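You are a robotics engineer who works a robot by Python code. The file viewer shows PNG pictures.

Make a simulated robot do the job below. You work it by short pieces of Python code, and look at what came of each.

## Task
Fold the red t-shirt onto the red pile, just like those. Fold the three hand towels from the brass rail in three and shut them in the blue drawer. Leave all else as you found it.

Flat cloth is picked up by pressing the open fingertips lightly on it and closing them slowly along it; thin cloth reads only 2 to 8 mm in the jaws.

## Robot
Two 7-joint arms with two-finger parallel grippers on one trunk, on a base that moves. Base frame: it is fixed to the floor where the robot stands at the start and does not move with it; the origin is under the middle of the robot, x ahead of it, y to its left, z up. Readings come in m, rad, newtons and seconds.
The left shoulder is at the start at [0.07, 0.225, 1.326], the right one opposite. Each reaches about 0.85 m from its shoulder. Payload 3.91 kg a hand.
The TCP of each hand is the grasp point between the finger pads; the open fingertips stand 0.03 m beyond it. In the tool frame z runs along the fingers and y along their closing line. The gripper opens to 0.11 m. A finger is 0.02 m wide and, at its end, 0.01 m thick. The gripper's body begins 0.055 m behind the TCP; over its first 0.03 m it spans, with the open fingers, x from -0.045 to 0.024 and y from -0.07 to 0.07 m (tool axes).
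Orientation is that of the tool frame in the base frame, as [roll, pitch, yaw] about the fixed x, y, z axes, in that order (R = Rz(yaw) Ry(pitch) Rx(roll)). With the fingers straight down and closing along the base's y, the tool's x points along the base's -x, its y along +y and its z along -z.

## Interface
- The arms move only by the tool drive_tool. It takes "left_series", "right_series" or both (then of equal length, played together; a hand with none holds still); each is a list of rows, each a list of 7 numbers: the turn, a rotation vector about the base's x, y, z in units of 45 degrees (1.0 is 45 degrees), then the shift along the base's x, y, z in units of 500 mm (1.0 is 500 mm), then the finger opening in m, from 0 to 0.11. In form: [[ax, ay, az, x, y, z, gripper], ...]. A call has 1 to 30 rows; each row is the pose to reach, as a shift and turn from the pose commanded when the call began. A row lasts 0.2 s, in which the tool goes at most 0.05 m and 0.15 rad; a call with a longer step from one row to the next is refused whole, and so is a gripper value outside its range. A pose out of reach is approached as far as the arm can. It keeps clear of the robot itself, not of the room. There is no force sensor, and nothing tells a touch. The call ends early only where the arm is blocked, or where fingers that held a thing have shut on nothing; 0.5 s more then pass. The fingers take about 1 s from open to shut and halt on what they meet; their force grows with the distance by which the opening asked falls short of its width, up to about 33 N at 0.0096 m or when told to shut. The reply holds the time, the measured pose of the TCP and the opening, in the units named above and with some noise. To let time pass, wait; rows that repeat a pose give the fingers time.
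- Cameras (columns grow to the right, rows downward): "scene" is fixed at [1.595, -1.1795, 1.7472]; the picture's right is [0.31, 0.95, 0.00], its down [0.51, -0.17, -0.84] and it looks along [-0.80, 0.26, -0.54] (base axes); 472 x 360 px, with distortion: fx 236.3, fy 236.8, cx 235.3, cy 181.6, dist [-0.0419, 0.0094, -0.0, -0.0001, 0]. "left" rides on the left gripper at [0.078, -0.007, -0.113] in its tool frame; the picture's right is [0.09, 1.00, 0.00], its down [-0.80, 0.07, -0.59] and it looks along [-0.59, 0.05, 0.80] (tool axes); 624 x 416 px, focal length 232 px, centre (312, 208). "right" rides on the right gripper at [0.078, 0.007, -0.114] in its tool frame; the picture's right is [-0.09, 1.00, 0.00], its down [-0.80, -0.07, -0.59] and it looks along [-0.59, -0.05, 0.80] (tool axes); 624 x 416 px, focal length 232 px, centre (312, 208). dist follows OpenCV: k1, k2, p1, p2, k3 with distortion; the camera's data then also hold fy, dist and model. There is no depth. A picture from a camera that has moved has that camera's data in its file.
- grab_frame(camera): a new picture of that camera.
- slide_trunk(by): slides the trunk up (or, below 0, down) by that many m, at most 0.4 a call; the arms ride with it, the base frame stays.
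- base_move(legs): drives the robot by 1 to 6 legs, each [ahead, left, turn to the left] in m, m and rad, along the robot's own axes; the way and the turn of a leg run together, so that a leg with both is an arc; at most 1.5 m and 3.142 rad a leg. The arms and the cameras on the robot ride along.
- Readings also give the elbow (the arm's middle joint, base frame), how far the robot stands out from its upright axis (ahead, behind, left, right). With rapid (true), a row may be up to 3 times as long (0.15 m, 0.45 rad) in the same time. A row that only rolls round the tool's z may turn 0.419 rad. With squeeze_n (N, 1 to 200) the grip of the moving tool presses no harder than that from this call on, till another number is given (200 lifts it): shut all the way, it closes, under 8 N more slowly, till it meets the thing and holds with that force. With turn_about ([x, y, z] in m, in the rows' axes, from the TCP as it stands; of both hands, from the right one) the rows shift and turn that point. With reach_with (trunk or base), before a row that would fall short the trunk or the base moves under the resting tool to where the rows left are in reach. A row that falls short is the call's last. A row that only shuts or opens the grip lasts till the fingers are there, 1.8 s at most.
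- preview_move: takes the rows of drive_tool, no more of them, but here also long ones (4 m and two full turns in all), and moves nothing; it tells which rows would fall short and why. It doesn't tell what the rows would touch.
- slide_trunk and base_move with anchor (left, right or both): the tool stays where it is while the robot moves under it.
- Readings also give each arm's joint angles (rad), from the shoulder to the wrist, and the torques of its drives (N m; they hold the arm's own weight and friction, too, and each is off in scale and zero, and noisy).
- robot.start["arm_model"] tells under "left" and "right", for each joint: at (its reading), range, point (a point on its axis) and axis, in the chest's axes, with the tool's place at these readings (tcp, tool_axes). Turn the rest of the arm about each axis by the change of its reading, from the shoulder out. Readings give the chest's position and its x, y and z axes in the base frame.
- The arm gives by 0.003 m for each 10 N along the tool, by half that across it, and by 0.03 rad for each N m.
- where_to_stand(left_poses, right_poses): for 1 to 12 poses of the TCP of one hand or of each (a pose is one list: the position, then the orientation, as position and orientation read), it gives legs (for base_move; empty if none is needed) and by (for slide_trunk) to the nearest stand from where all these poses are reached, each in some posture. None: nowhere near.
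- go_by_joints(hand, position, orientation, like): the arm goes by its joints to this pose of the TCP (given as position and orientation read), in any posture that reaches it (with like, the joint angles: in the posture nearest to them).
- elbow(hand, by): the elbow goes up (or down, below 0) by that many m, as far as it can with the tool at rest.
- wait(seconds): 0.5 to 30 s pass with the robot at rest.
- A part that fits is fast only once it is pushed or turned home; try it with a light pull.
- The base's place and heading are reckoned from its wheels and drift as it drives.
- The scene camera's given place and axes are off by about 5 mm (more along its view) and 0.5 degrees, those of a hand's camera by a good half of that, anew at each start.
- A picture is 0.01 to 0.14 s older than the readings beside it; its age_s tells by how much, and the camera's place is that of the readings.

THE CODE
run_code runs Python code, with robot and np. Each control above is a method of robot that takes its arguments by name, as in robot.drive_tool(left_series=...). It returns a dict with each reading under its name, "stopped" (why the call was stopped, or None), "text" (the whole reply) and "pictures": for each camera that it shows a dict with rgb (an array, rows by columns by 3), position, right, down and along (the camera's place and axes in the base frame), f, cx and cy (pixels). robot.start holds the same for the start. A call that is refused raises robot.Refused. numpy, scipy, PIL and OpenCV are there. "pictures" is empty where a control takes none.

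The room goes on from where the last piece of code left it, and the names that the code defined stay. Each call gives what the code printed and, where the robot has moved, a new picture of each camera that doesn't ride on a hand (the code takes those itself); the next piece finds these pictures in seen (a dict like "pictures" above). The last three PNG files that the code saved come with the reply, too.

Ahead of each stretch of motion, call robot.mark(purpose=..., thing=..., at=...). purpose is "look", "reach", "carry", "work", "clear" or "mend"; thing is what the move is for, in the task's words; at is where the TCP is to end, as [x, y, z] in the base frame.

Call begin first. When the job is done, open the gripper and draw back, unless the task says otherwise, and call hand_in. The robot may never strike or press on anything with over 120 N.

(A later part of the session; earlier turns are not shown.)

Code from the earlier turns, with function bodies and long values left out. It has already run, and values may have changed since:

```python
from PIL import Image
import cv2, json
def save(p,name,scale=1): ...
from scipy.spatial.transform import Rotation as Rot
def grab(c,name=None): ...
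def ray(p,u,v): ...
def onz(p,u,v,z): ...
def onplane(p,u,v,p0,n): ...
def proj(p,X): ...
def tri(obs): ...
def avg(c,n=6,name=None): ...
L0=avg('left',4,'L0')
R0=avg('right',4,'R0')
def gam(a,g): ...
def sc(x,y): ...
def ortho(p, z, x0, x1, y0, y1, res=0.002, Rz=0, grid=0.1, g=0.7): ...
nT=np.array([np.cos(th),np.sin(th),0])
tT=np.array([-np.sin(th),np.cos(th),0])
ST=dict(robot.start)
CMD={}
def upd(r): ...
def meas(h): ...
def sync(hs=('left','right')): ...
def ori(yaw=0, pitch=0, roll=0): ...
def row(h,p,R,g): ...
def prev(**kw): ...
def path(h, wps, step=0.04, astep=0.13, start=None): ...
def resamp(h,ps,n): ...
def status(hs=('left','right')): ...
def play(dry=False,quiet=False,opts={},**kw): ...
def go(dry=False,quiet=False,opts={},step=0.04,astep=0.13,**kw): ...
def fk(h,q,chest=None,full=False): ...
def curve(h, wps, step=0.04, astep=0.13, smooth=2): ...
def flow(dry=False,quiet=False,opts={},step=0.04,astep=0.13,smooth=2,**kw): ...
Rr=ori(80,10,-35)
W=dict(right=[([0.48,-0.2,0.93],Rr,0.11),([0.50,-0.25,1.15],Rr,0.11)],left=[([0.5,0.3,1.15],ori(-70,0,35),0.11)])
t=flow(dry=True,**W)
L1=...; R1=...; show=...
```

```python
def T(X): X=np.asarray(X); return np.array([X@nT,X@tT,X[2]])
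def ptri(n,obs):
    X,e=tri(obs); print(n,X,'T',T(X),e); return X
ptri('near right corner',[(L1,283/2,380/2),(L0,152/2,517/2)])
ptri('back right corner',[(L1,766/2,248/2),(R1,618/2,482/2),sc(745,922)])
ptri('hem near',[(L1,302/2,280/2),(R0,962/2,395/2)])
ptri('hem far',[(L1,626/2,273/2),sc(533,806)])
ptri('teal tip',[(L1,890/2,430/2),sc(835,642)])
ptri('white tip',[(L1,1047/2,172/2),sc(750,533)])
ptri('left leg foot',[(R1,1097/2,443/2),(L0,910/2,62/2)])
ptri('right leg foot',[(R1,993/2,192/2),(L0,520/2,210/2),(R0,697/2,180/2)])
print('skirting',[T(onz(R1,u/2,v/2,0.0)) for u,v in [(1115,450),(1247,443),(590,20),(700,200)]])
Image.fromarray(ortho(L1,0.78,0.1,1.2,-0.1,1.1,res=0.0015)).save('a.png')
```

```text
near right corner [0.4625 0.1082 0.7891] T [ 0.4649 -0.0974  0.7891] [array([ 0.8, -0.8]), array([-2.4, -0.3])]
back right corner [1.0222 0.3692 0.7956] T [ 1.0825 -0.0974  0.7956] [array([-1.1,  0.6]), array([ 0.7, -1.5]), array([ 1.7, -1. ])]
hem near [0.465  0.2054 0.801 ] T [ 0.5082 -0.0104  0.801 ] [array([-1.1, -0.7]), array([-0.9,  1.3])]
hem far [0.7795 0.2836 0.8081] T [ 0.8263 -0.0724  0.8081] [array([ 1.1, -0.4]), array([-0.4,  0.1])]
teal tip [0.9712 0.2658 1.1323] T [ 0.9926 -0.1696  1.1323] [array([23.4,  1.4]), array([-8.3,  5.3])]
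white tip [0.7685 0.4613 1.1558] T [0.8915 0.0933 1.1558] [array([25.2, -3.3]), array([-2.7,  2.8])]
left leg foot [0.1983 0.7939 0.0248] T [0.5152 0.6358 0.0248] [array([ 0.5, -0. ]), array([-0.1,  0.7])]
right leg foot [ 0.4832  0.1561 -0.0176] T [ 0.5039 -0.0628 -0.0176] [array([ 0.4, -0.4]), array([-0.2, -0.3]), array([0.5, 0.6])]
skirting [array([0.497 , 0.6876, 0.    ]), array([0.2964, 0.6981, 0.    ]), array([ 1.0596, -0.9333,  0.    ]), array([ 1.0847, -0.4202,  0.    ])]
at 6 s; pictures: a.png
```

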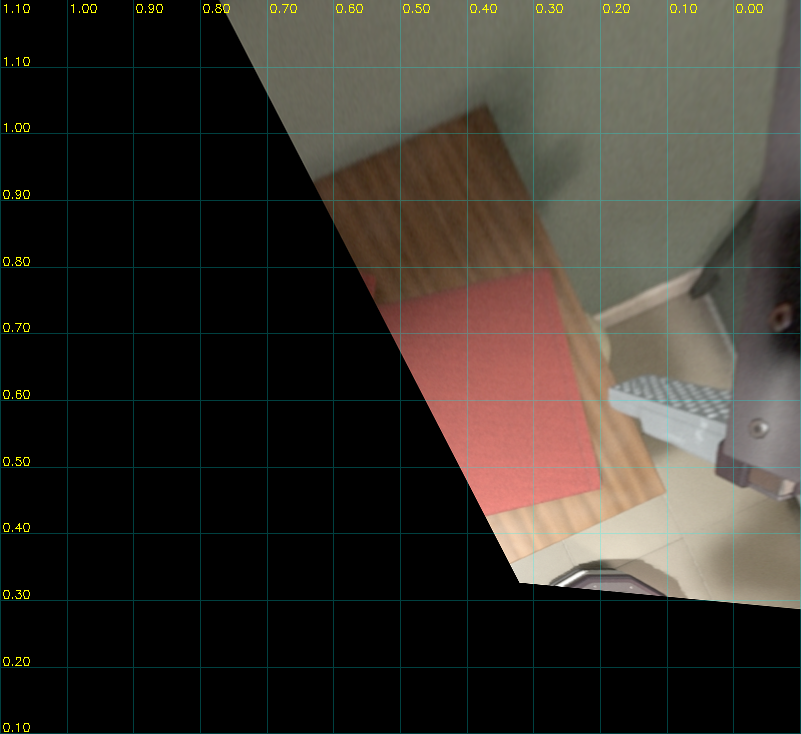

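```python
print(L1['position'],T(L1['position']))
b=[onplane(L1,u/2,v/2,nT*1.085,nT) for u,v in [(1180,70),(1100,205),(985,375)]]
print([T(x) for x in b]); zs=np.mean([x[2] for x in b])
print('front top',[T(onz(L1,u/2,v/2,zs)) for u,v in [(1075,0),(880,412)]])
f=T(onz(L1,1075/2,0,zs))[0]
print('front low',[T(onplane(L1,u/2,v/2,nT*f,nT)) for u,v in [(1030,0),(862,400)]])
print('scene shelf',[T(onz(*sc(x,y),zs)) for x,y in [(635,605),(755,467),(858,685)]])
print('pile',[T(onz(*sc(x,y),0.83)) for x,y in [(555,625),(582,593),(685,660)]])
print('shirt L0',[T(onz(L0,u/2,v/2,0.795)) for u,v in [(875,407),(1105,285),(1143,595),(1050,670),(1145,705),(1240,572)]])
```

```text
[0.4058 0.3481 1.2397] [0.5149 0.144  1.2397]
[array([1.085 , 0.1316, 1.1269]), array([1.085 , 0.0401, 1.1295]), array([ 1.085 , -0.1371,  1.1231])]
front top [array([0.8399, 0.1598, 1.1265]), array([ 0.8391, -0.077 ,  1.1265])]
front low [array([0.8399, 0.1603, 1.1083]), array([ 0.8399, -0.0761,  1.1101])]
scene shelf [array([ 0.8365, -0.1104,  1.1265]), array([0.8532, 0.5663, 1.1265]), array([ 1.0474, -0.1462,  1.1265])]
pile [array([0.7071, 0.4808, 0.83  ]), array([0.7064, 0.6521, 0.83  ]), array([0.8873, 0.5052, 0.83  ])]
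shirt L0 [array([0.5158, 0.2647, 0.795 ]), array([0.488, 0.343, 0.795]), array([0.7135, 0.4092, 0.795 ]), array([0.7994, 0.3731, 0.795 ]), array([0.8889, 0.453 , 0.795 ]), array([0.7057, 0.4543, 0.795 ])]
at 6 s; pictures: none, as the robot has not moved
```

```python
def leg_to(n,t,hd):
    x,y,h=ST['robot x, y, heading']; d=(n*nT+t*tT)[:2]-[x,y]
    c,s=np.cos(h),np.sin(h); d=np.array([c*d[0]+s*d[1],-s*d[0]+c*d[1]]); w=np.radians(25+hd)-h
    if abs(w)>1e-3:
        V=np.array([[np.sin(w),-(1-np.cos(w))],[1-np.cos(w),np.sin(w)]])/w; d=np.linalg.solve(V,d)
    return [float(d[0]),float(d[1]),float(w)]
def B(n,t,z): return n*nT+t*tT+np.array([0,0,z])
def oT(yaw=0,pitch=0,roll=0): return ori(yaw+25,pitch,roll)
def bstat():
    x,y,h=ST['robot x, y, heading']; print('base T',T([x,y,0]),np.degrees(h)-25)
    for h in('left','right'): print(h,'T',T(meas(h)[0]),'elbow T',T(ST[h+'_elbow']))
lg=leg_to(0.13,0.17,0); print(lg)
robot.mark(purpose="reach",thing="red t-shirt",at=list(B(0.63,0.47,1.15)))
r=robot.base_move(legs=[lg]); upd(r); print(r['stopped']); sync(); status(); bstat()
L2=avg('left',4,'L2');R2=avg('right',4,'R2')
show(L2,'a.png');show(R2,'b.png')
```

```text
[0.08680133684662547, 0.19649297239873045, 0.4343323129985824]
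None
left p [0.3686 0.6891 1.1508] err mm [0. 0. 0.] ang [0. 0. 0.] gap 0.1101 elb [0.079, 0.497, 1.039] 
    q [0.223, 0.063, 0.166, 2.25, -0.26, -1.883, -1.166] tau [7.82, 0.81, -0.32, 7.68, 0.18, 0.33, -0.17]
right p [0.5996 0.1907 1.1511] err mm [0. 0. 0.] ang [0. 0. 0.] gap 0.1101 elb [0.428, -0.158, 1.283] 
    q [1.155, 1.161, -0.902, 2.189, -1.477, -0.454, 1.108] tau [12.4, 2.19, 12.07, 0.18, 0.71, -0.5, -0.04]
t 8.1 base [0.0433, 0.2057, 0.434] chest [0.0458, 0.2093, 1.3259] out [0.57, 0.26, 0.37, 0.57]
base T [0.1262 0.1681 0.    ] -0.1336316913222717
left T [0.6253 0.4688 1.1508] elbow T [0.2816 0.417  1.039 ]
right T [ 0.624  -0.0806  1.1511] elbow T [ 0.3211 -0.3241  1.283 ]
at 8 s; pictures: scene, a.png, b.png
```

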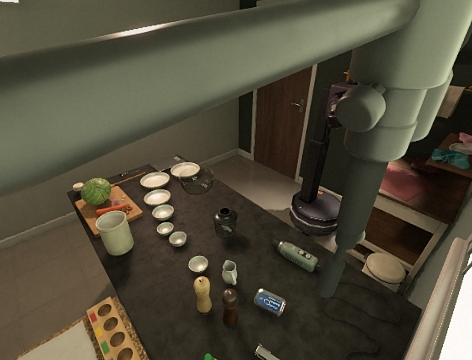

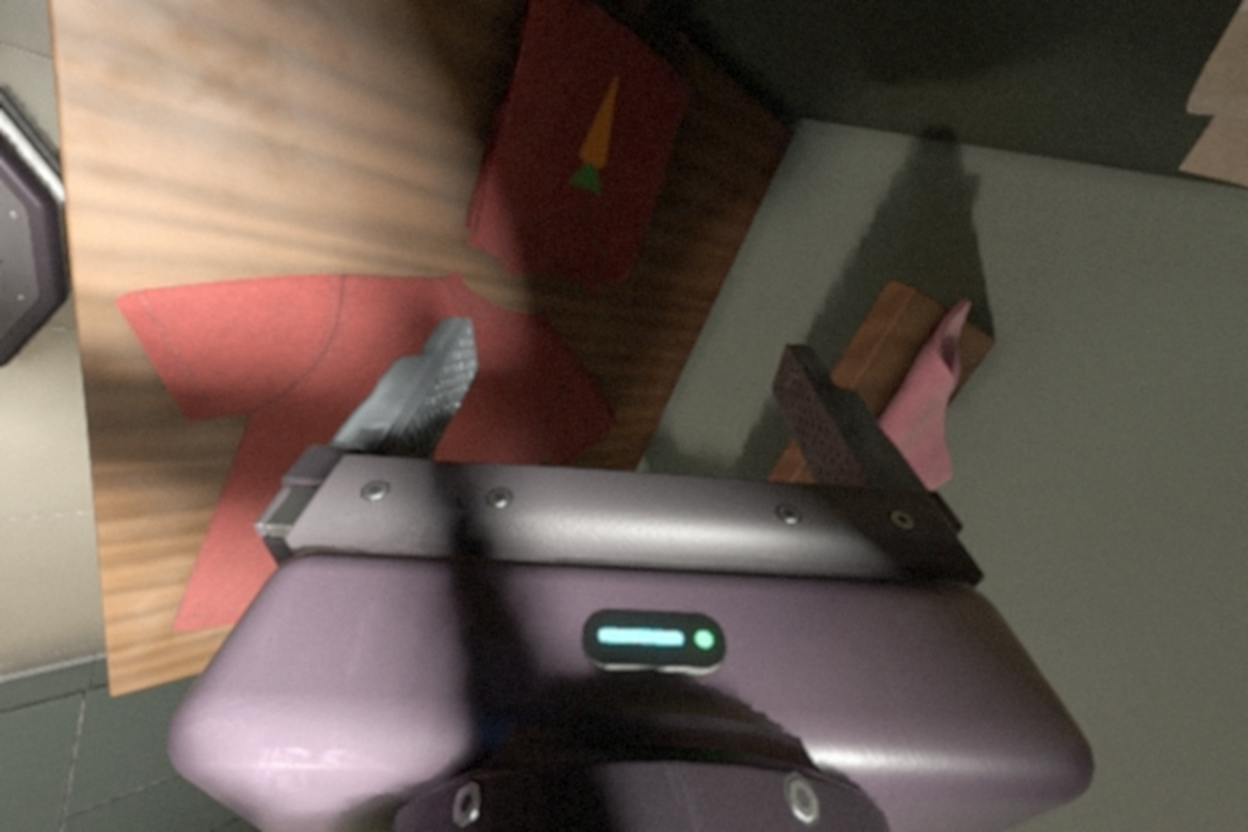

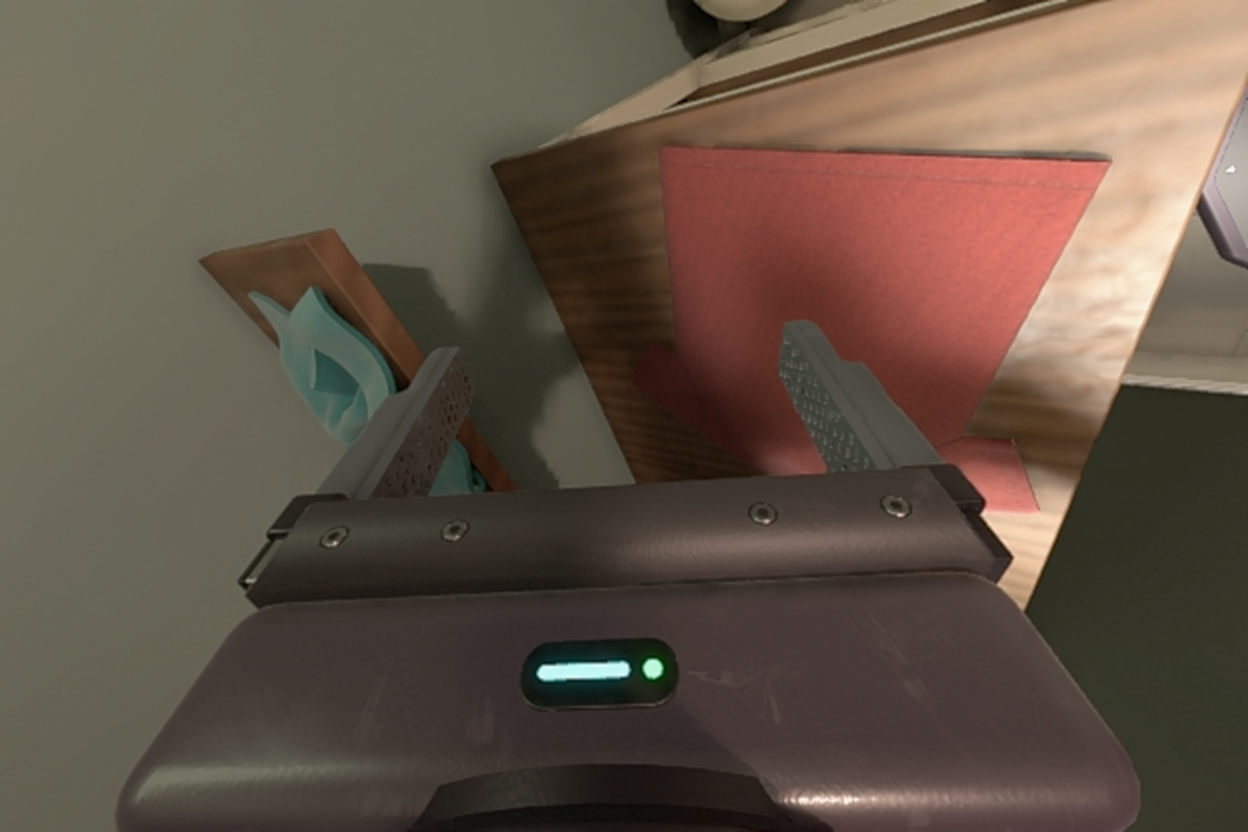

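```python
def orthoT(p,z,n0=0.42,n1=1.12,t0=-0.15,t1=0.75,res=0.001,grid=0.05,g=0.65,mask=False):
    ns=np.arange(n1,n0,-res); ts=np.arange(t1,t0,-res)
    N,Tt=np.meshgrid(ns,ts,indexing='ij')
    P=N[...,None]*nT+Tt[...,None]*tT+np.array([0,0,z])
    uv=proj(p,P).astype(np.float32)
    im=np.ascontiguousarray(cv2.remap(gam(p['rgb'],g),uv[...,0],uv[...,1],cv2.INTER_CUBIC))
    if grid:
        ov=im.copy()
        gn=np.arange(np.ceil(n0/grid)*grid,n1,grid); gt=np.arange(np.ceil(t0/grid)*grid,t1,grid)
        for x in gn:
            r=int(round((n1-x)/res)); cv2.line(ov,(0,r),(im.shape[1],r),(0,255,255),1)
        for y in gt:
            c=int(round((t1-y)/res)); cv2.line(ov,(c,0),(c,im.shape[0]),(0,255,255),1)
        im=cv2.addWeighted(ov,0.18,im,0.82,0)
        for x in gn: cv2.putText(im,'%.2f'%x,(2,int(round((n1-x)/res))-2),0,0.4,(255,255,0),1)
        for y in gt: cv2.putText(im,'%.2f'%y,(int(round((t1-y)/res))+2,12),0,0.4,(255,255,0),1)
    return im
def sv(a,n): Image.fromarray(a).save(n)
ptri('hem near',[(L2,174/2,630/2),(R2,1110/2,160/2)])
ptri('sleeve near a',[(L2,118/2,299/2),(R2,1040/2,511/2)])
ptri('sleeve near b',[(L2,190/2,419/2),(R2,1014/2,439/2)])
ptri('far sleeve',[(L2,612/2,420/2),(R2,632/2,378/2)])
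ptri('shelf corner',[(R2,332/2,229/2),sc(635,618)])
sv(orthoT(L2,0.795),'a.png');sv(orthoT(R2,0.795),'b.png')
L2=avg('left',16,'L2')
def crop(p,name,u0,v0,u1,v1,s=6,g=0.6,gain=1.0):
    a=np.clip(p['rgb'][v0:v1,u0:u1].astype(float)*gain,0,255)
    im=Image.fromarray(gam(a,g)); im.resize((im.width*s,im.height*s),Image.BICUBIC).save(name)
crop(L2,'c.png',200,0,380,170,gain=2)
```

```text
hem near [0.4652 0.2105 0.8041] T [ 0.5106 -0.0058  0.8041] [array([-3.1,  0.8]), array([-4.9,  0.6])]
sleeve near a [0.2991 0.5151 0.805 ] T [0.4888 0.3404 0.805 ] [array([-3. , -0.2]), array([-1.7, -0.5])]
sleeve near b [0.3712 0.4424 0.8043] T [0.5234 0.2441 0.8043] [array([-3.1,  0.1]), array([-2.4, -0.4])]
far sleeve [0.7983 0.6334 0.7947] T [0.9912 0.2367 0.7947] [array([0.2, 0.1]), array([ 0.2, -0.1])]
shelf corner [0.8196 0.2341 1.1152] T [ 0.8417 -0.1342  1.1152] [array([-3.1,  3.9]), array([-0.7,  0.8])]
at 8 s; pictures: a.png, b.png, c.png
```

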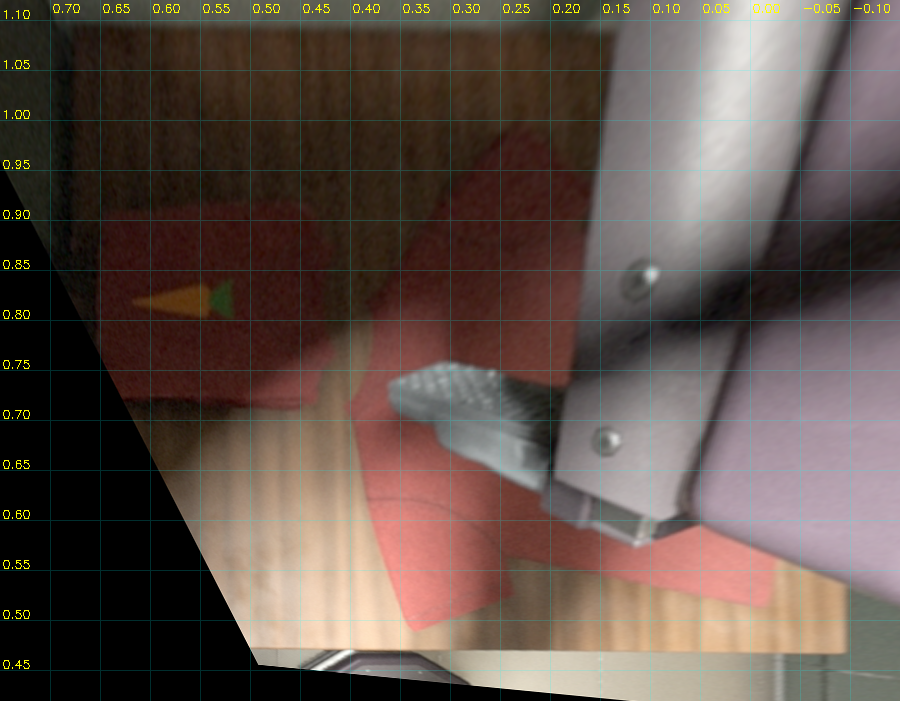

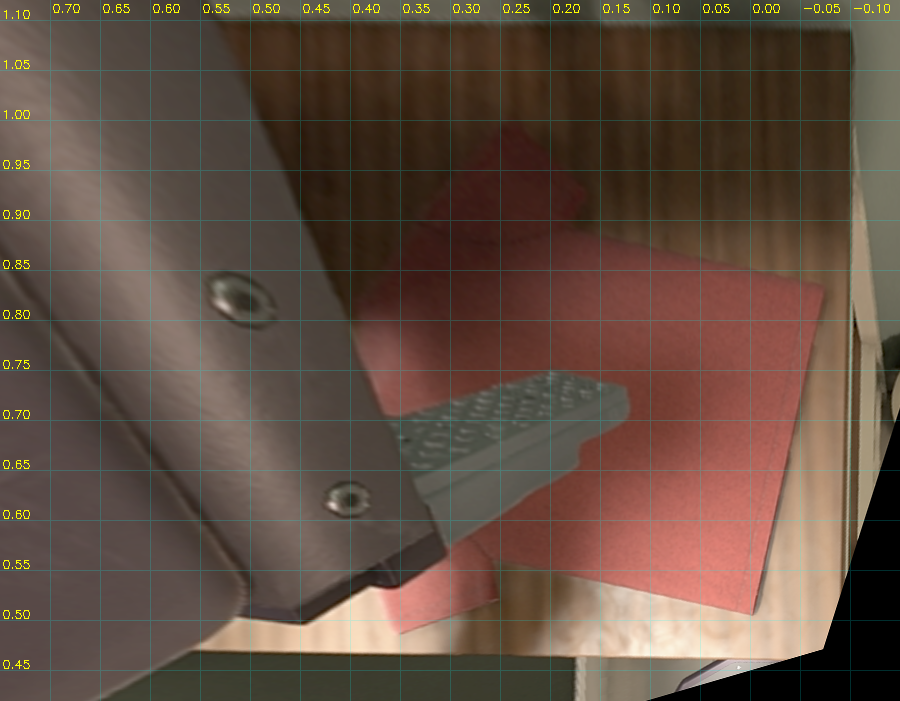

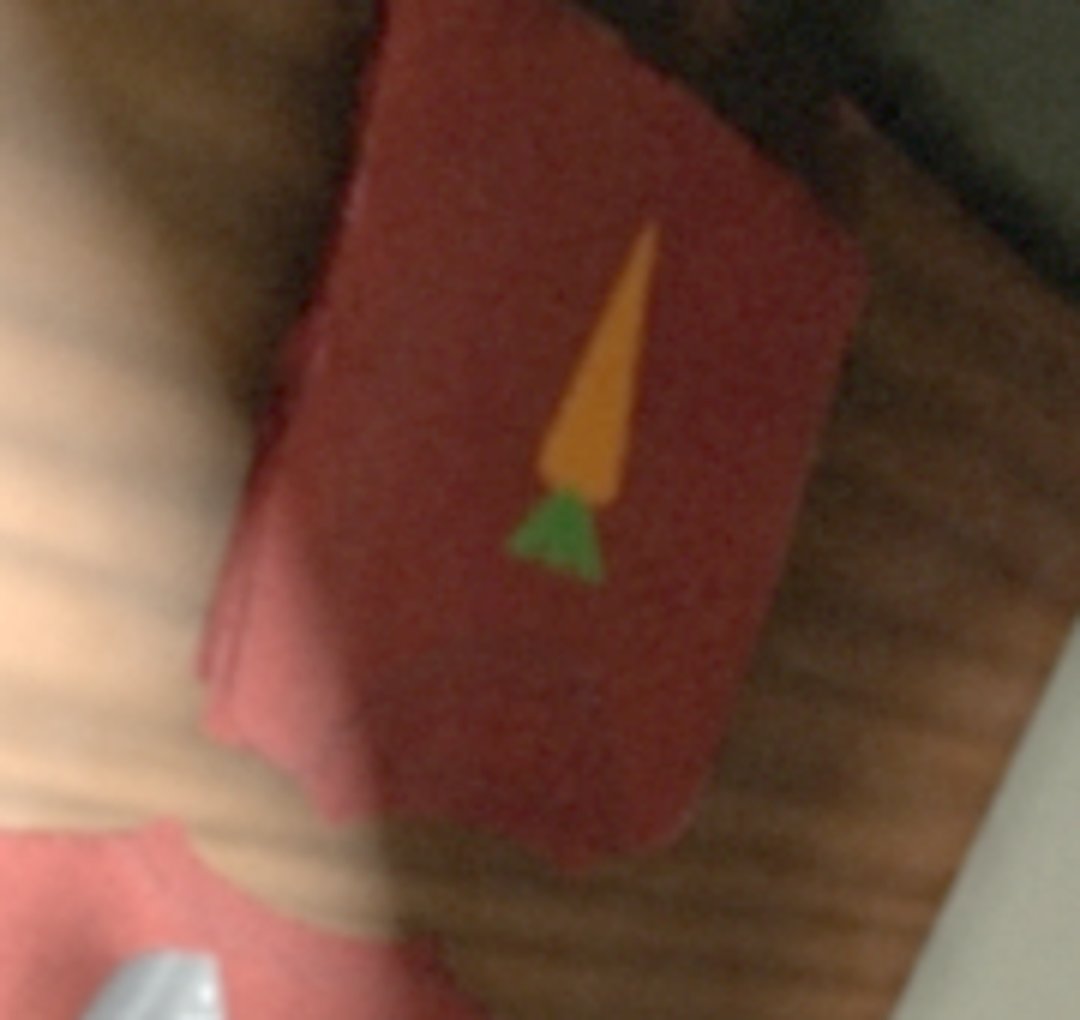

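```python
def pose6(p,R): return list(map(float,p))+list(map(float,R.as_euler('xyz')))
r=robot.where_to_stand(left_poses=[pose6(B(0.515,0.325,0.825),oT(-12,30)),pose6(B(0.78,0.27,0.835),oT(-12,10)),pose6(B(0.965,0.23,0.825),oT(-12,40))],
   right_poses=[pose6(B(0.53,0.025,0.825),oT(-12,30)),pose6(B(0.65,0.0,0.835),oT(-12,-5)),pose6(B(0.82,-0.035,0.825),oT(-12,25))])
print(r['text'])
# lower shelves' front edges
def lineT(obs):
    # two pictures, each two points of a line parallel to t
    A=[];b=[]
    for p,u,v in obs:
        d=T(ray(p,u,v));o=T(p['position']); A.append([d[2],-d[0]]); b.append(d[2]*o[0]-d[0]*o[2])
    return np.linalg.lstsq(np.array(A),np.array(b),rcond=None)[0]
print('low shelf',lineT([(R1,975/2,302/2),(R1,1060/2,480/2),(R0,742/2,218/2),(L0,530/2,262/2),(L0,955/2,103/2)]))
print('mid shelf',lineT([(R1,965/2,345/2),(R1,1058/2,533/2),(R0,770/2,240/2),(L0,510/2,295/2),(L0,1030/2,112/2)]))
print('handle bars',lineT([(R1,995/2,500/2),(R1,1022/2,548/2),(R0,1120/2,178/2),(L0,560/2,325/2),(L0,1230/2,103/2)]))
print('table edge',lineT([(R2,1200/2,195/2),(R2,1030/2,607/2),(L2,65/2,200/2),(L2,105/2,650/2),(L0,1240/2,158/2),(L1,80/2,0)]))
```

```text
legs: [[0.15, 0.075, 0.0]]
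by: -0.1
low shelf [0.5572 0.1844]
mid shelf [0.5564 0.3333]
handle bars [0.4658 0.7263]
table edge [0.4641 0.7818]
at 8 s; pictures: scene
```

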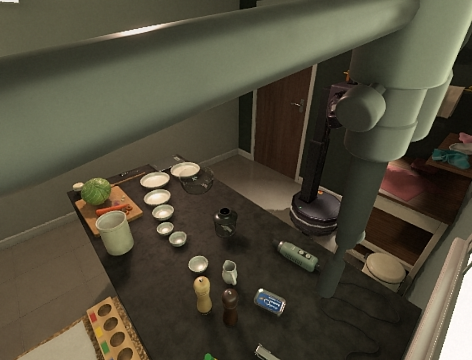

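```python
ZT=0.797
SO=np.array([0.668,-0.039]); SA=np.array([0.205,0.979]); SB=np.array([0.979,-0.205]); SY=-11.8
def S(a,b,z): q=SO+a*SA+b*SB; return B(q[0],q[1],z)
def tipdepth(R): 
    M=R.as_matrix(); return -0.03*M[2,2]+0.01*abs(M[2,0])
def at(tip,R): return np.array(tip)-0.03*R.as_matrix()[:,2]   # TCP for a given fingertip centre
def arc(a0,b0,a1,b1,z0,z1,hgt,p0,p1,g,n=12,yaw=SY):
    out=[]
    for i in range(1,n+1):
        ph=np.pi*i/n; s=(1-np.cos(ph))/2
        R=oT(yaw,p0+(p1-p0)*i/n)
        out.append((at(S(a0+(a1-a0)*s,b0+(b1-b0)*s,z0+(z1-z0)*s+hgt*np.sin(ph)),R),R,g))
    return out
def shifted(ps,d): return [(p-d,R,g) for p,R,g in ps]
def test(d,pn0,pn1,pf0,pf1):
    for h,a,r in [('left',0.318,0.225),('right',0.035,0.15)]:
        Rn=oT(SY,pn0); Rf=oT(SY,pf0[h])
        pre=[(at(S(a,-r,ZT+0.08),Rn),Rn,0.04),(at(S(a,-r,ZT),Rn),Rn,0.04)]
        a1=arc(a,-r,a,r-0.18,ZT,ZT+0.01,0.7*(r-0.09),pn0,pn1[h],0,n=6)
        pre2=[(at(S(a,r,ZT+0.06),Rf),Rf,0.04),(at(S(a,r,ZT),Rf),Rf,0.04)]
        a2=arc(a,r,a,0.18-r,ZT,ZT+0.01,0.7*(r-0.09),pf0[h],pf1,0,n=6)
        ps=shifted(pre+a1+pre2+a2,d)
        print(h,robot.preview_move(**{h+'_series':[row(h,*x) for x in ps]})['text'])
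for d in [B(0.10,0.03,-0.05),B(0.12,0.03,-0.08),B(0.08,0.03,-0.12),B(0.13,0.03,0)]:
    print(T(d)); test(d,20,dict(left=0,right=-15),dict(left=35,right=10),40)
```

```text
[ 0.1   0.03 -0.05]
left left hand would fall short: row 1, 2, 3, 4, 5, 6, 7, 8, 9, 10 (row 1: the arm would meet the robot's body; short by 0.215 m and 0.698 rad; another posture of the arm reaches the last pose; with reach_with the robot looks for a place from which the rows are in reach)
right right hand would fall short: row 1, 2 (row 1: joint 5, 7 at its end (1 is at the shoulder); short by 0.063 m and 0.332 rad; another posture of the arm reaches the last pose; with reach_with the robot looks for a place from which the rows are in reach)
[ 0.12  0.03 -0.08]
left left hand would fall short: row 1, 2, 3, 4, 5, 6, 7, 8, 9, 10, 11 (row 1: the arm would meet the robot's body; short by 0.217 m and 0.716 rad; another posture of the arm reaches the last pose; with reach_with the robot looks for a place from which the rows are in reach)
right right hand would fall short: row 1, 2, 3, 4 (row 1: joint 4, 5 at its end (1 is at the shoulder); short by 0.106 m and 0.559 rad; another posture of the arm reaches the last pose; with reach_with the robot looks for a place from which the rows are in reach)
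[ 0.08  0.03 -0.12]
left left hand would fall short: row 1, 2, 3, 4, 5, 6, 7, 8, 9, 10 (row 1: the arm would meet the robot's body; short by 0.191 m and 0.716 rad; another posture of the arm reaches the last pose; with reach_with the robot looks for a place from which the rows are in reach)
right right hand would fall short: row 1, 2, 3, 4 (row 1: joint 4, 5, 7 at its end (1 is at the shoulder); short by 0.059 m and 0.384 rad; another posture of the arm reaches the last pose; with reach_with the robot looks for a place from which the rows are in reach)
[0.13 0.03 0.  ]
left every row is in reach
right every row is in reach
at 8 s; pictures: scene
```

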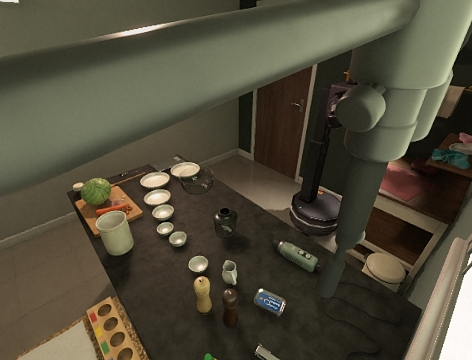

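```python
for d in [B(0.11,0.03,0),B(0.12,0.02,0),B(0.13,0.02,0)]:
    print(T(d)); test(d,20,dict(left=-5,right=-25),dict(left=30,right=0),45)
```

```text
[0.11 0.03 0.  ]
left left hand would fall short: row 1 (row 1: the arm would meet the robot's body; short by 0.19 m and 0.559 rad; another posture of the arm reaches the last pose; with reach_with the robot looks for a place from which the rows are in reach)
right every row is in reach
[0.12 0.02 0.  ]
left every row is in reach
right right hand would fall short: row 1 (row 1: joint 5, 7 at its end (1 is at the shoulder); short by 0.063 m and 0.279 rad; another posture of the arm reaches the last pose; with reach_with the robot looks for a place from which the rows are in reach)
[0.13 0.02 0.  ]
left every row is in reach
right right hand would fall short: row 1 (row 1: joint 5, 7 at its end (1 is at the shoulder); short by 0.075 m and 0.332 rad; another posture of the arm reaches the last pose; with reach_with the robot looks for a place from which the rows are in reach)
at 8 s; pictures: scene
```

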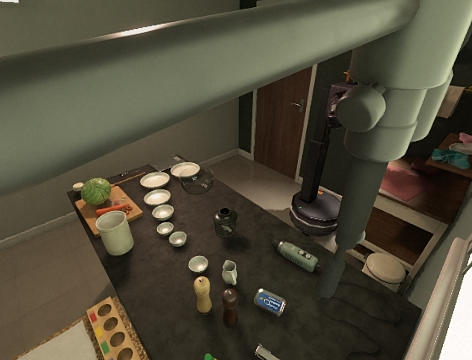

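```python
d=B(0.12,0.03,0); Rn=oT(SY,20)
pl=at(S(0.318,-0.225,ZT+0.09),Rn); pr=at(S(0.035,-0.15,ZT+0.09),Rn)
W=dict(left=[(B(0.55,0.42,0.98),oT(-55,10,30),0.08),(pl-d,Rn,0.042)],right=[(B(0.56,-0.06,0.97),oT(40,20,-20),0.08),(pr-d,Rn,0.042)])
t=flow(dry=True,**W)
if 'fall short' not in t:
    robot.mark(purpose="reach",thing="red t-shirt",at=list(pl))
    flow(**W)
    r=robot.base_move(legs=[leg_to(0.246,0.198,0)]); upd(r); print(r['stopped']); sync(); status(); bstat()
    L3=avg('left',4,'L3');R3=avg('right',4,'R3')
    show(L3,'a.png',rot=2);show(R3,'b.png',rot=2)
```

```text
12 rows: right hand would fall short: row 12 (row 12: joint 5, 7 at its end (1 is at the shoulder); short by 0.01 m and 0.052 rad; another posture of the arm reaches the last pose; with reach_with the robot looks for a place from which the rows are in reach)
at 8 s; pictures: scene
```

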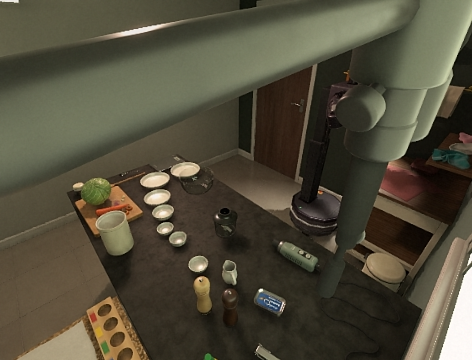

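```python
for mid in [[(B(0.56,-0.06,0.97),oT(30,45,-15),0.08)],[(B(0.56,-0.06,0.92),oT(0,40,0),0.08)],[(B(0.55,-0.05,1.0),oT(20,50,-10),0.08)],[(B(0.52,0.0,0.97),oT(20,40,0),0.08)],[]]:
    Wr=mid+[(pr-d,Rn,0.042)]
    flow(dry=True,right=Wr)
```

```text
14 rows: every row is in reach
15 rows: every row is in reach
15 rows: every row is in reach
14 rows: every row is in reach
12 rows: right hand would fall short: row 11, 12 (row 11: joint 5, 7 at its end (1 is at the shoulder); short by 0.028 m and 0.122 rad; another posture of the arm reaches the last pose; with reach_with the robot looks for a place from which the rows are in reach)
at 8 s; pictures: scene
```

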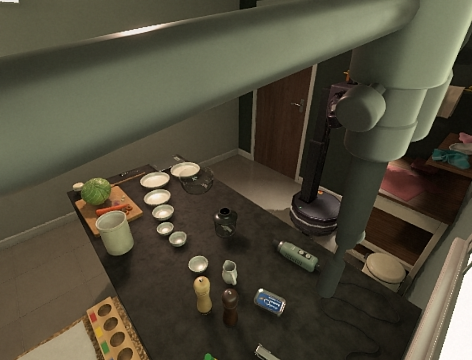

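```python
W['right']=[(B(0.55,-0.06,0.97),oT(20,45,-10),0.08),(pr-d,Rn,0.042)]
t=flow(dry=True,**W)
if 'fall short' not in t:
    robot.mark(purpose="reach",thing="red t-shirt",at=list(pl))
    flow(**W)
    r=robot.base_move(legs=[leg_to(0.246,0.198,0)]); upd(r); print(r['stopped']); sync(); status(); bstat()
    L3=avg('left',4,'L3');R3=avg('right',4,'R3')
    show(L3,'a.png',rot=2);show(R3,'b.png',rot=2)
```

```text
14 rows: every row is in reach
left p [0.2246 0.4244 0.9157] err mm [ 0.4 -0.7  0.5] ang [ 0.001  0.    -0.003] gap 0.0421 elb [-0.132, 0.613, 1.125] 
    q [-0.339, 0.853, -0.878, 2.414, 0.33, -1.307, 0.616] tau [1.16, 3.02, 1.64, 9.56, 0.35, 0.19, -0.12]
right p [0.3627 0.1653 0.9148] err mm [ 0.9 -1.3 -0.4] ang [0.001 0.002 0.001] gap 0.0419 elb [0.226, -0.146, 1.085] 
    q [-0.284, 0.639, -0.389, 2.344, -1.442, -1.393, 2.325] tau [2.96, 1.67, 3.87, 7.26, 0.32, -0.22, -0.07]
t 12.6 base [0.0433, 0.2055, 0.434] chest [0.0433, 0.2077, 1.3256] out [0.3, 0.26, 0.52, 0.47]
None
left p [0.3207 0.504  0.9153] err mm [0. 0. 0.] ang [0. 0. 0.] gap 0.0421 elb [-0.037, 0.691, 1.124] 
    q [-0.34, 0.85, -0.878, 2.412, 0.328, -1.307, 0.616] tau [1.25, 3.83, 1.45, 10.07, 0.44, 0.26, -0.04]
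right p [0.459  0.2455 0.9146] err mm [0. 0. 0.] ang [0. 0. 0.] gap 0.0419 elb [0.322, -0.066, 1.085] 
    q [-0.284, 0.637, -0.387, 2.342, -1.442, -1.393, 2.323] tau [2.68, 2.21, 3.67, 7.55, 0.29, -0.44, 0.02]
t 20.2 base [0.1349, 0.2894, 0.439] chest [0.1395, 0.2873, 1.3256] out [0.3, 0.26, 0.52, 0.47]
base T [0.2446 0.2053 0.    ] 0.1528472062431412
left T [0.5037 0.3212 0.9153] elbow T [0.2585 0.6419 1.124 ]
right T [0.5197 0.0285 0.9146] elbow T [ 0.2639 -0.1959  1.085 ]
at 20 s; pictures: scene, a.png, b.png
```

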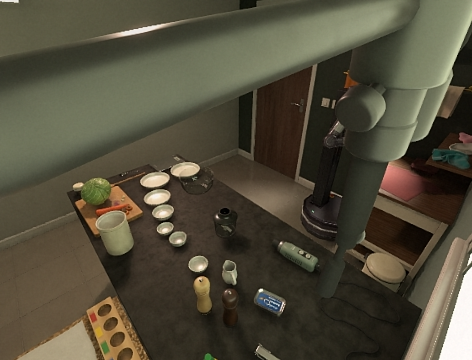

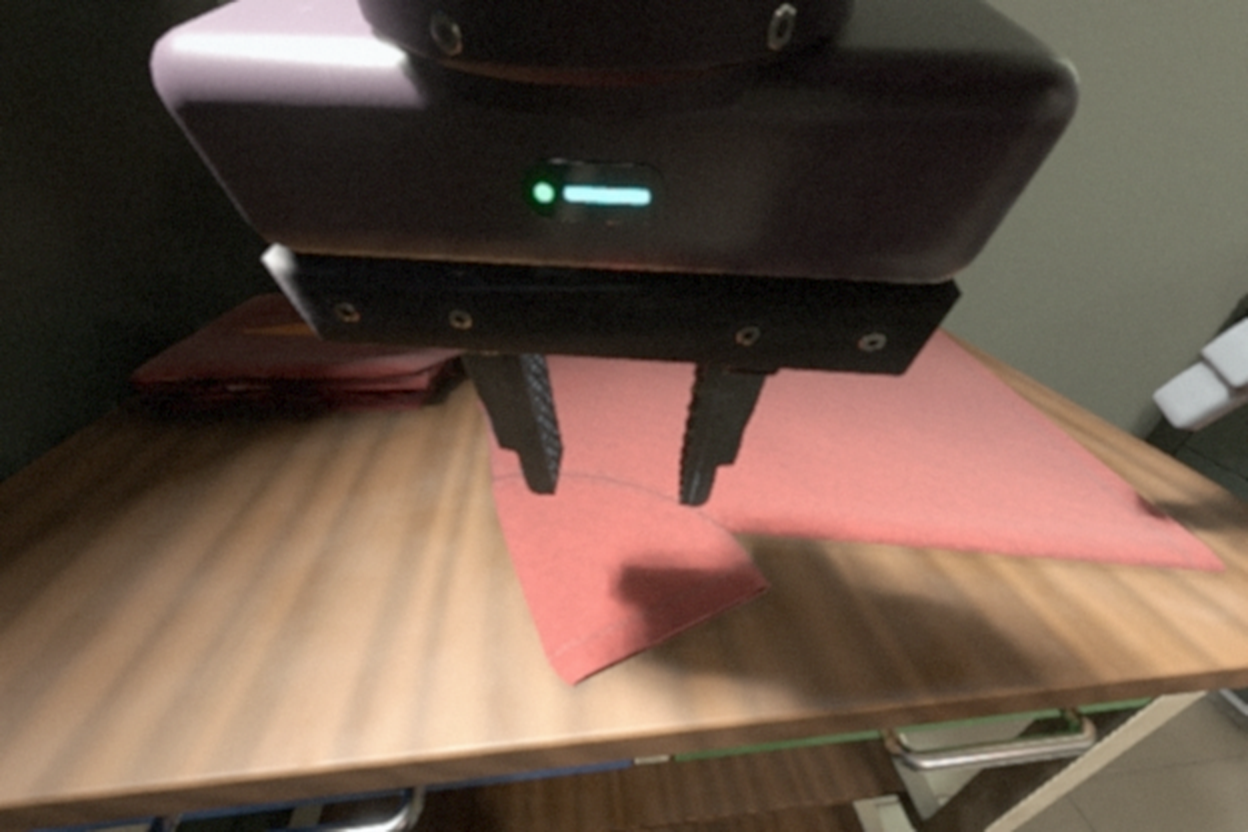

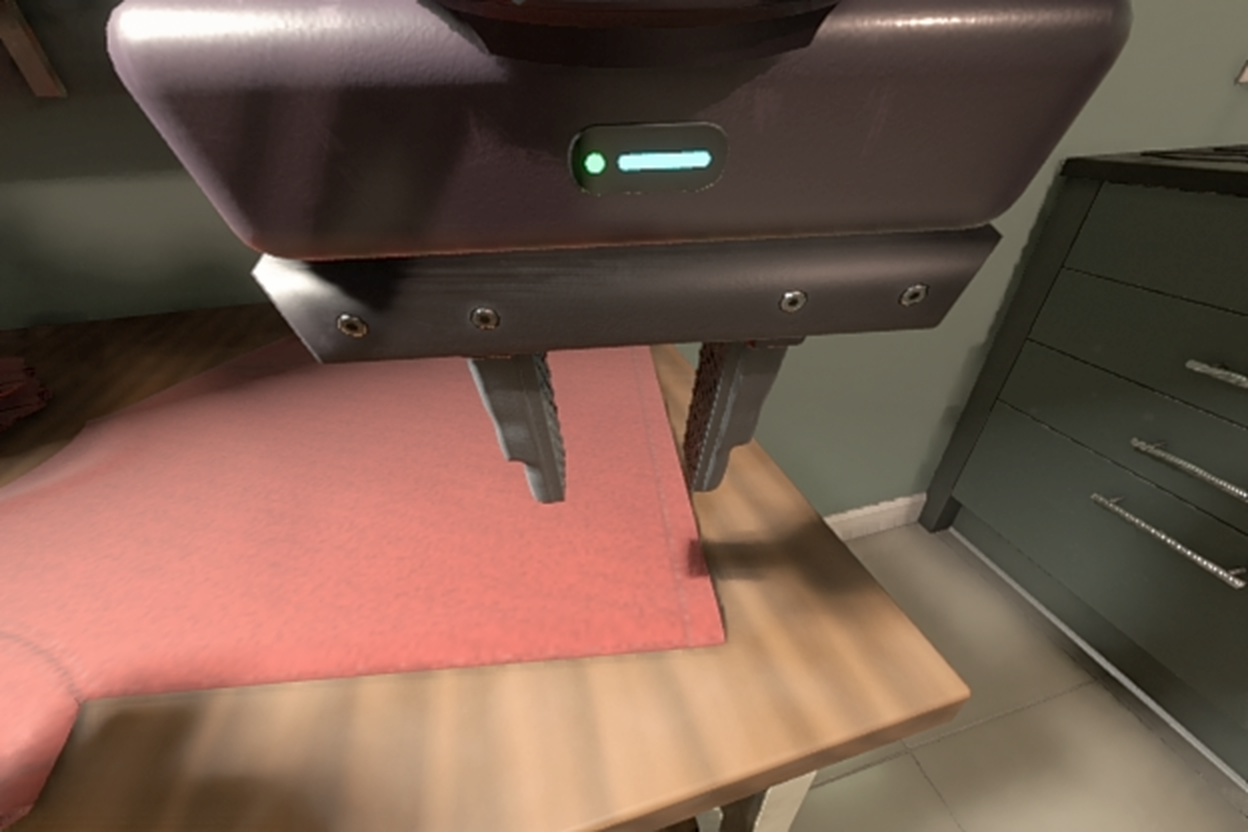

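```python
def U(p,x,y): return (p,623-(x-0.5)/2,415-(y-0.5)/2)   # from a 2x picture turned by 180 degrees
ptri('hem near',[U(L3,1226,570),U(R3,725,642)])
ptri('armpit',[U(L3,736,533),U(R3,80,700)])
ptri('hem near R2R3',[(R2,1110/2,160/2),U(R3,725,642)])
ptri('table corner R2R3',[(L2,111/2,696/2),U(R3,970,692)])
for z in (0.79,0.80):
  print(z,[T(onz(*U(L3,x,y),z)) for x,y in [(575,682),(767,586),(736,533),(1226,570),(0,806),(1247,670)]])
  print(z,[T(onz(*U(R3,x,y),z)) for x,y in [(80,700),(725,642),(970,692),(570,830)]])
crop(dict(rgb=np.rot90(avg('left',16)['rgb'],2)),'c.png',50,130,260,230,s=6,gain=2)
sv(orthoT(L3,0.8,0.42,0.92,-0.15,0.75),'a.png');sv(orthoT(R3,0.8,0.42,0.92,-0.15,0.75),'b.png')
```

```text
hem near [0.4692 0.2051 0.7952] T [ 0.5119 -0.0124  0.7952] [array([-0.9, -1.2]), array([0.7, 1.5])]
armpit [0.404  0.4617 0.8011] T [0.5613 0.2478 0.8011] [array([0.2, 1.2]), array([-0. , -1.7])]
hem near R2R3 [0.4614 0.2068 0.8069] T [ 0.5056 -0.0076  0.8069] [array([ 1.2, -0.8]), array([1.2, 0.8])]
table corner R2R3 [0.4654 0.104  0.7884] T [ 0.4658 -0.1024  0.7884] [array([-0.8, -0.4]), array([0.1, 2.2])]
0.79 [array([0.4952, 0.3391, 0.79  ]), array([0.5327, 0.2385, 0.79  ]), array([0.5691, 0.243 , 0.79  ]), array([ 0.5166, -0.0224,  0.79  ]), array([0.4754, 0.5354, 0.79  ]), array([0.4676, 0.0359, 0.79  ])]
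0.79 [array([0.5716, 0.2596, 0.79  ]), array([ 0.513 , -0.0141,  0.79  ]), array([ 0.464 , -0.0997,  0.79  ]), array([0.4686, 0.0662, 0.79  ])]
0.8 [array([0.4903, 0.339 , 0.8   ]), array([0.5259, 0.2433, 0.8   ]), array([0.5606, 0.2476, 0.8   ]), array([ 0.5105, -0.0049,  0.8   ]), array([0.4714, 0.5258, 0.8   ]), array([0.464 , 0.0506, 0.8   ])]
0.8 [array([0.5638, 0.2497, 0.8   ]), array([ 0.5081, -0.0106,  0.8   ]), array([ 0.4614, -0.0921,  0.8   ]), array([0.4658, 0.0658, 0.8   ])]
at 20 s; pictures: c.png, a.png, b.png
```

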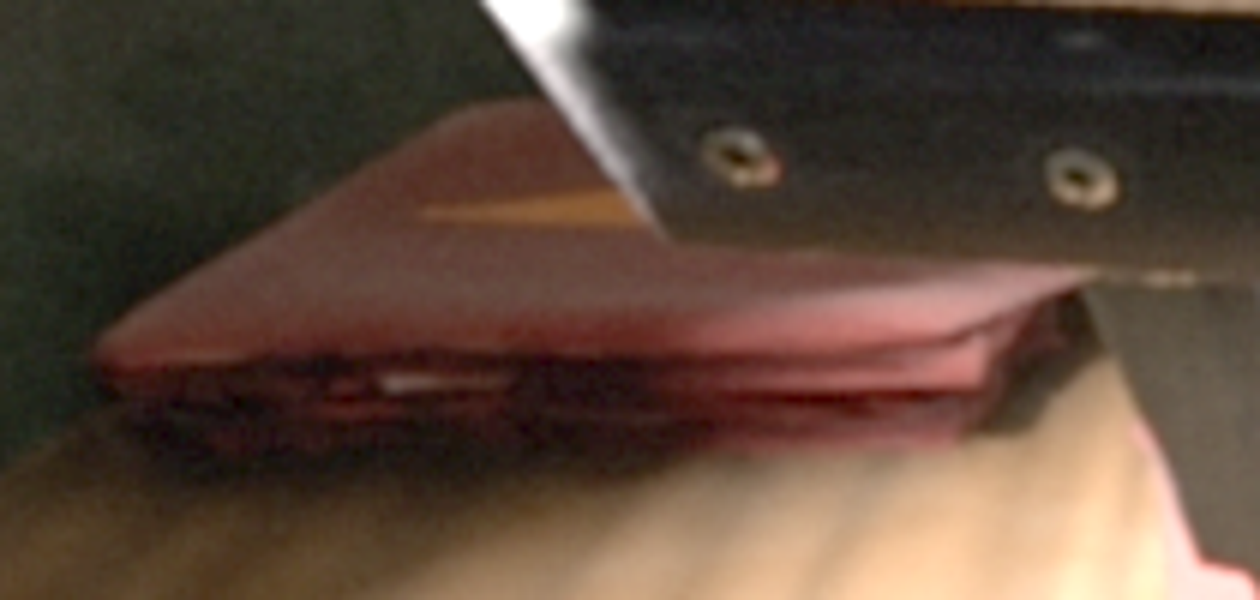

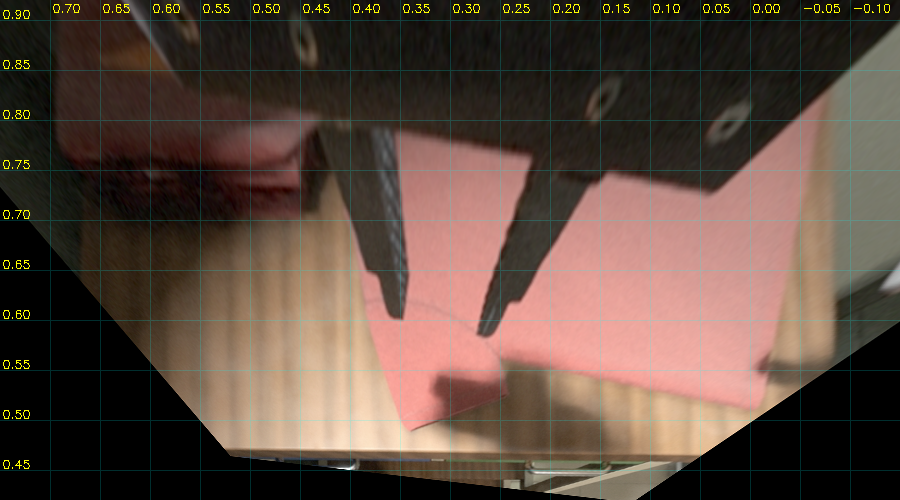

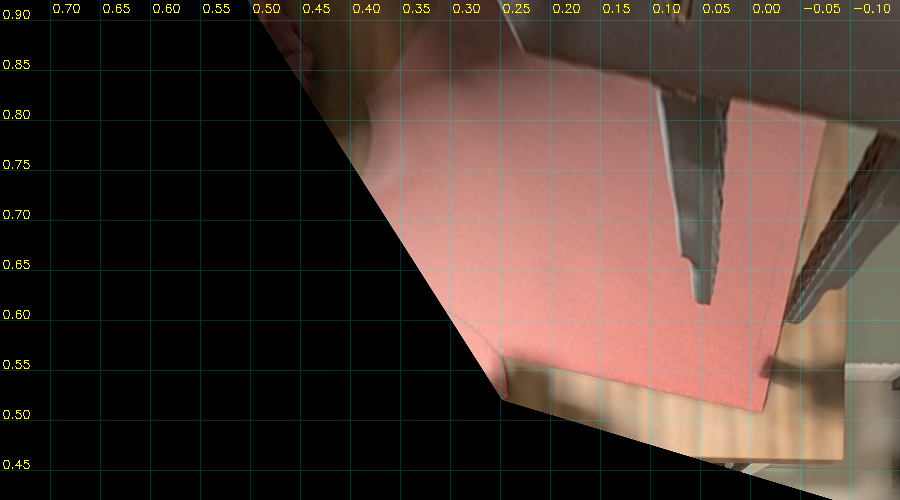

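```python
X=ptri('carrot tip',[(L2,617/2,75/2),U(L3,240,331)])
zp=X[2]
print([T(onz(L2,200+(x+.5)/6-.5,(y+.5)/6-.5,zp)) for x,y in [(865,265),(690,830),(570,868),(335,822),(212,728),(290,450),(380,10),(560,10),(555,560)]])
print([T(onz(*U(L3,x,y),zp)) for x,y in [(132,378),(258,296),(428,380)]])
robot.mark(purpose="reach",thing="red t-shirt",at=list(S(0.318,-0.225,0.825)))
r=robot.elbow(hand='left',by=-0.08); upd(r); print(r['stopped'])
status(); bstat()
```

```text
carrot tip [0.4658 0.8926 0.8251] T [0.7994 0.6121 0.8251] [array([-0., -0.]), array([-0.1, -0. ])]
[array([0.879 , 0.6367, 0.8251]), array([0.8943, 0.4513, 0.8251]), array([0.8466, 0.4266, 0.8251]), array([0.7525, 0.4232, 0.8251]), array([0.7071, 0.4416, 0.8251]), array([0.7106, 0.519 , 0.8251]), array([0.7072, 0.6181, 0.8251]), array([0.753 , 0.6414, 0.8251]), array([0.8014, 0.5198, 0.8251])]
[array([0.719 , 0.641 , 0.8251]), array([0.8877, 0.6408, 0.8251]), array([0.7017, 0.4368, 0.8251])]
None
left p [0.3208 0.5034 0.9156] err mm [ 0.1 -0.6  0.3] ang [ 0.    -0.002 -0.002] gap 0.0421 elb [-0.037, 0.611, 1.078] 
    q [-0.4, 0.55, -0.956, 2.365, 1.232, -1.251, -0.405] tau [0.27, 0.99, -0.3, 8.91, -0.09, 0.17, -0.11]
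right p [0.4589 0.245  0.9145] err mm [-0.1 -0.5 -0.1] ang [0.002 0.    0.001] gap 0.0419 elb [0.323, -0.066, 1.085] 
    q [-0.283, 0.637, -0.389, 2.342, -1.443, -1.391, 2.325] tau [3.49, 1.79, 3.65, 7.38, 0.26, -0.34, -0.05]
t 21.9 base [0.1349, 0.2894, 0.439] chest [0.1393, 0.2866, 1.3256] out [0.3, 0.26, 0.44, 0.47]
base T [0.2446 0.2053 0.    ] 0.1528472062431412
left T [0.5035 0.3207 0.9156] elbow T [0.2247 0.5694 1.078 ]
right T [0.5194 0.0281 0.9145] elbow T [ 0.2648 -0.1963  1.085 ]
at 22 s; pictures: scene
```

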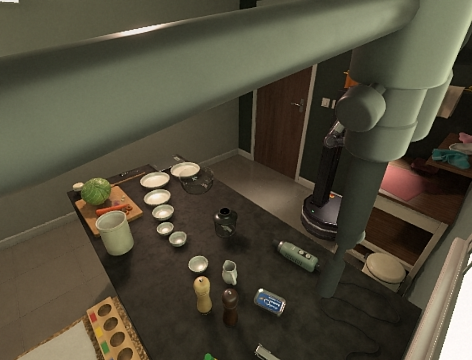

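```python
SO=np.array([0.668,-0.042])
aL,rL,aR,rR=0.320,0.226,0.036,0.150
def tip(h):
    p,R=meas(h); return p+0.03*R.as_matrix()[:,2]
def Sab(X): q=T(X)[:2]-SO; return np.array([q@SA,q@SB,X[2]])
Wd=dict(left=[(at(S(aL,-rL,0.812),Rn),Rn,0.042,0.03),(at(S(aL,-rL,0.797),Rn),Rn,0.042,0.008)],right=[(at(S(aR,-rR,0.812),Rn),Rn,0.042,0.03),(at(S(aR,-rR,0.797),Rn),Rn,0.042,0.008)])
t=go(dry=True,**Wd)
if 'fall short' not in t:
    go(**Wd); bstat(); print(Sab(tip('left')),Sab(tip('right')))
    L4=avg('left',2,'L4');R4=avg('right',2,'R4')
    show(L4,'a.png',rot=2);show(R4,'b.png',rot=2)
```

```text
5 rows: every row is in reach
left p [0.3201 0.5012 0.8331] err mm [-0.  -0.8  7.9] ang [ 0.006 -0.01   0.001] gap 0.0422 elb [-0.085, 0.516, 1.095] 
    q [-0.709, 0.297, -0.543, 2.143, 0.52, -0.991, -0.127] tau [-4.23, 1.58, -0.76, 1.12, 0.35, -0.99, -0.03]
right p [0.4587 0.242  0.8329] err mm [-0.2 -0.8  7.7] ang [ 0.003 -0.016 -0.002] gap 0.0419 elb [0.462, -0.085, 1.171] 
    q [0.407, 1.038, -1.506, 2.155, -0.276, -1.182, 1.979] tau [0.11, 3.28, -0.67, 1.82, -0.66, 1.34, 0.11]
t 25.1 base [0.1349, 0.2893, 0.439] chest [0.137, 0.2849, 1.3265] out [0.3, 0.26, 0.37, 0.54]
base T [0.2445 0.2052 0.    ] 0.1528472062431412
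left T [0.5019 0.319  0.8331] elbow T [0.141  0.5036 1.095 ]
right T [0.518  0.0255 0.8329] elbow T [ 0.3828 -0.2723  1.171 ]
[ 0.3195 -0.226   0.805 ] [ 0.0353 -0.15    0.8049]
at 26 s; pictures: scene, a.png, b.png
```

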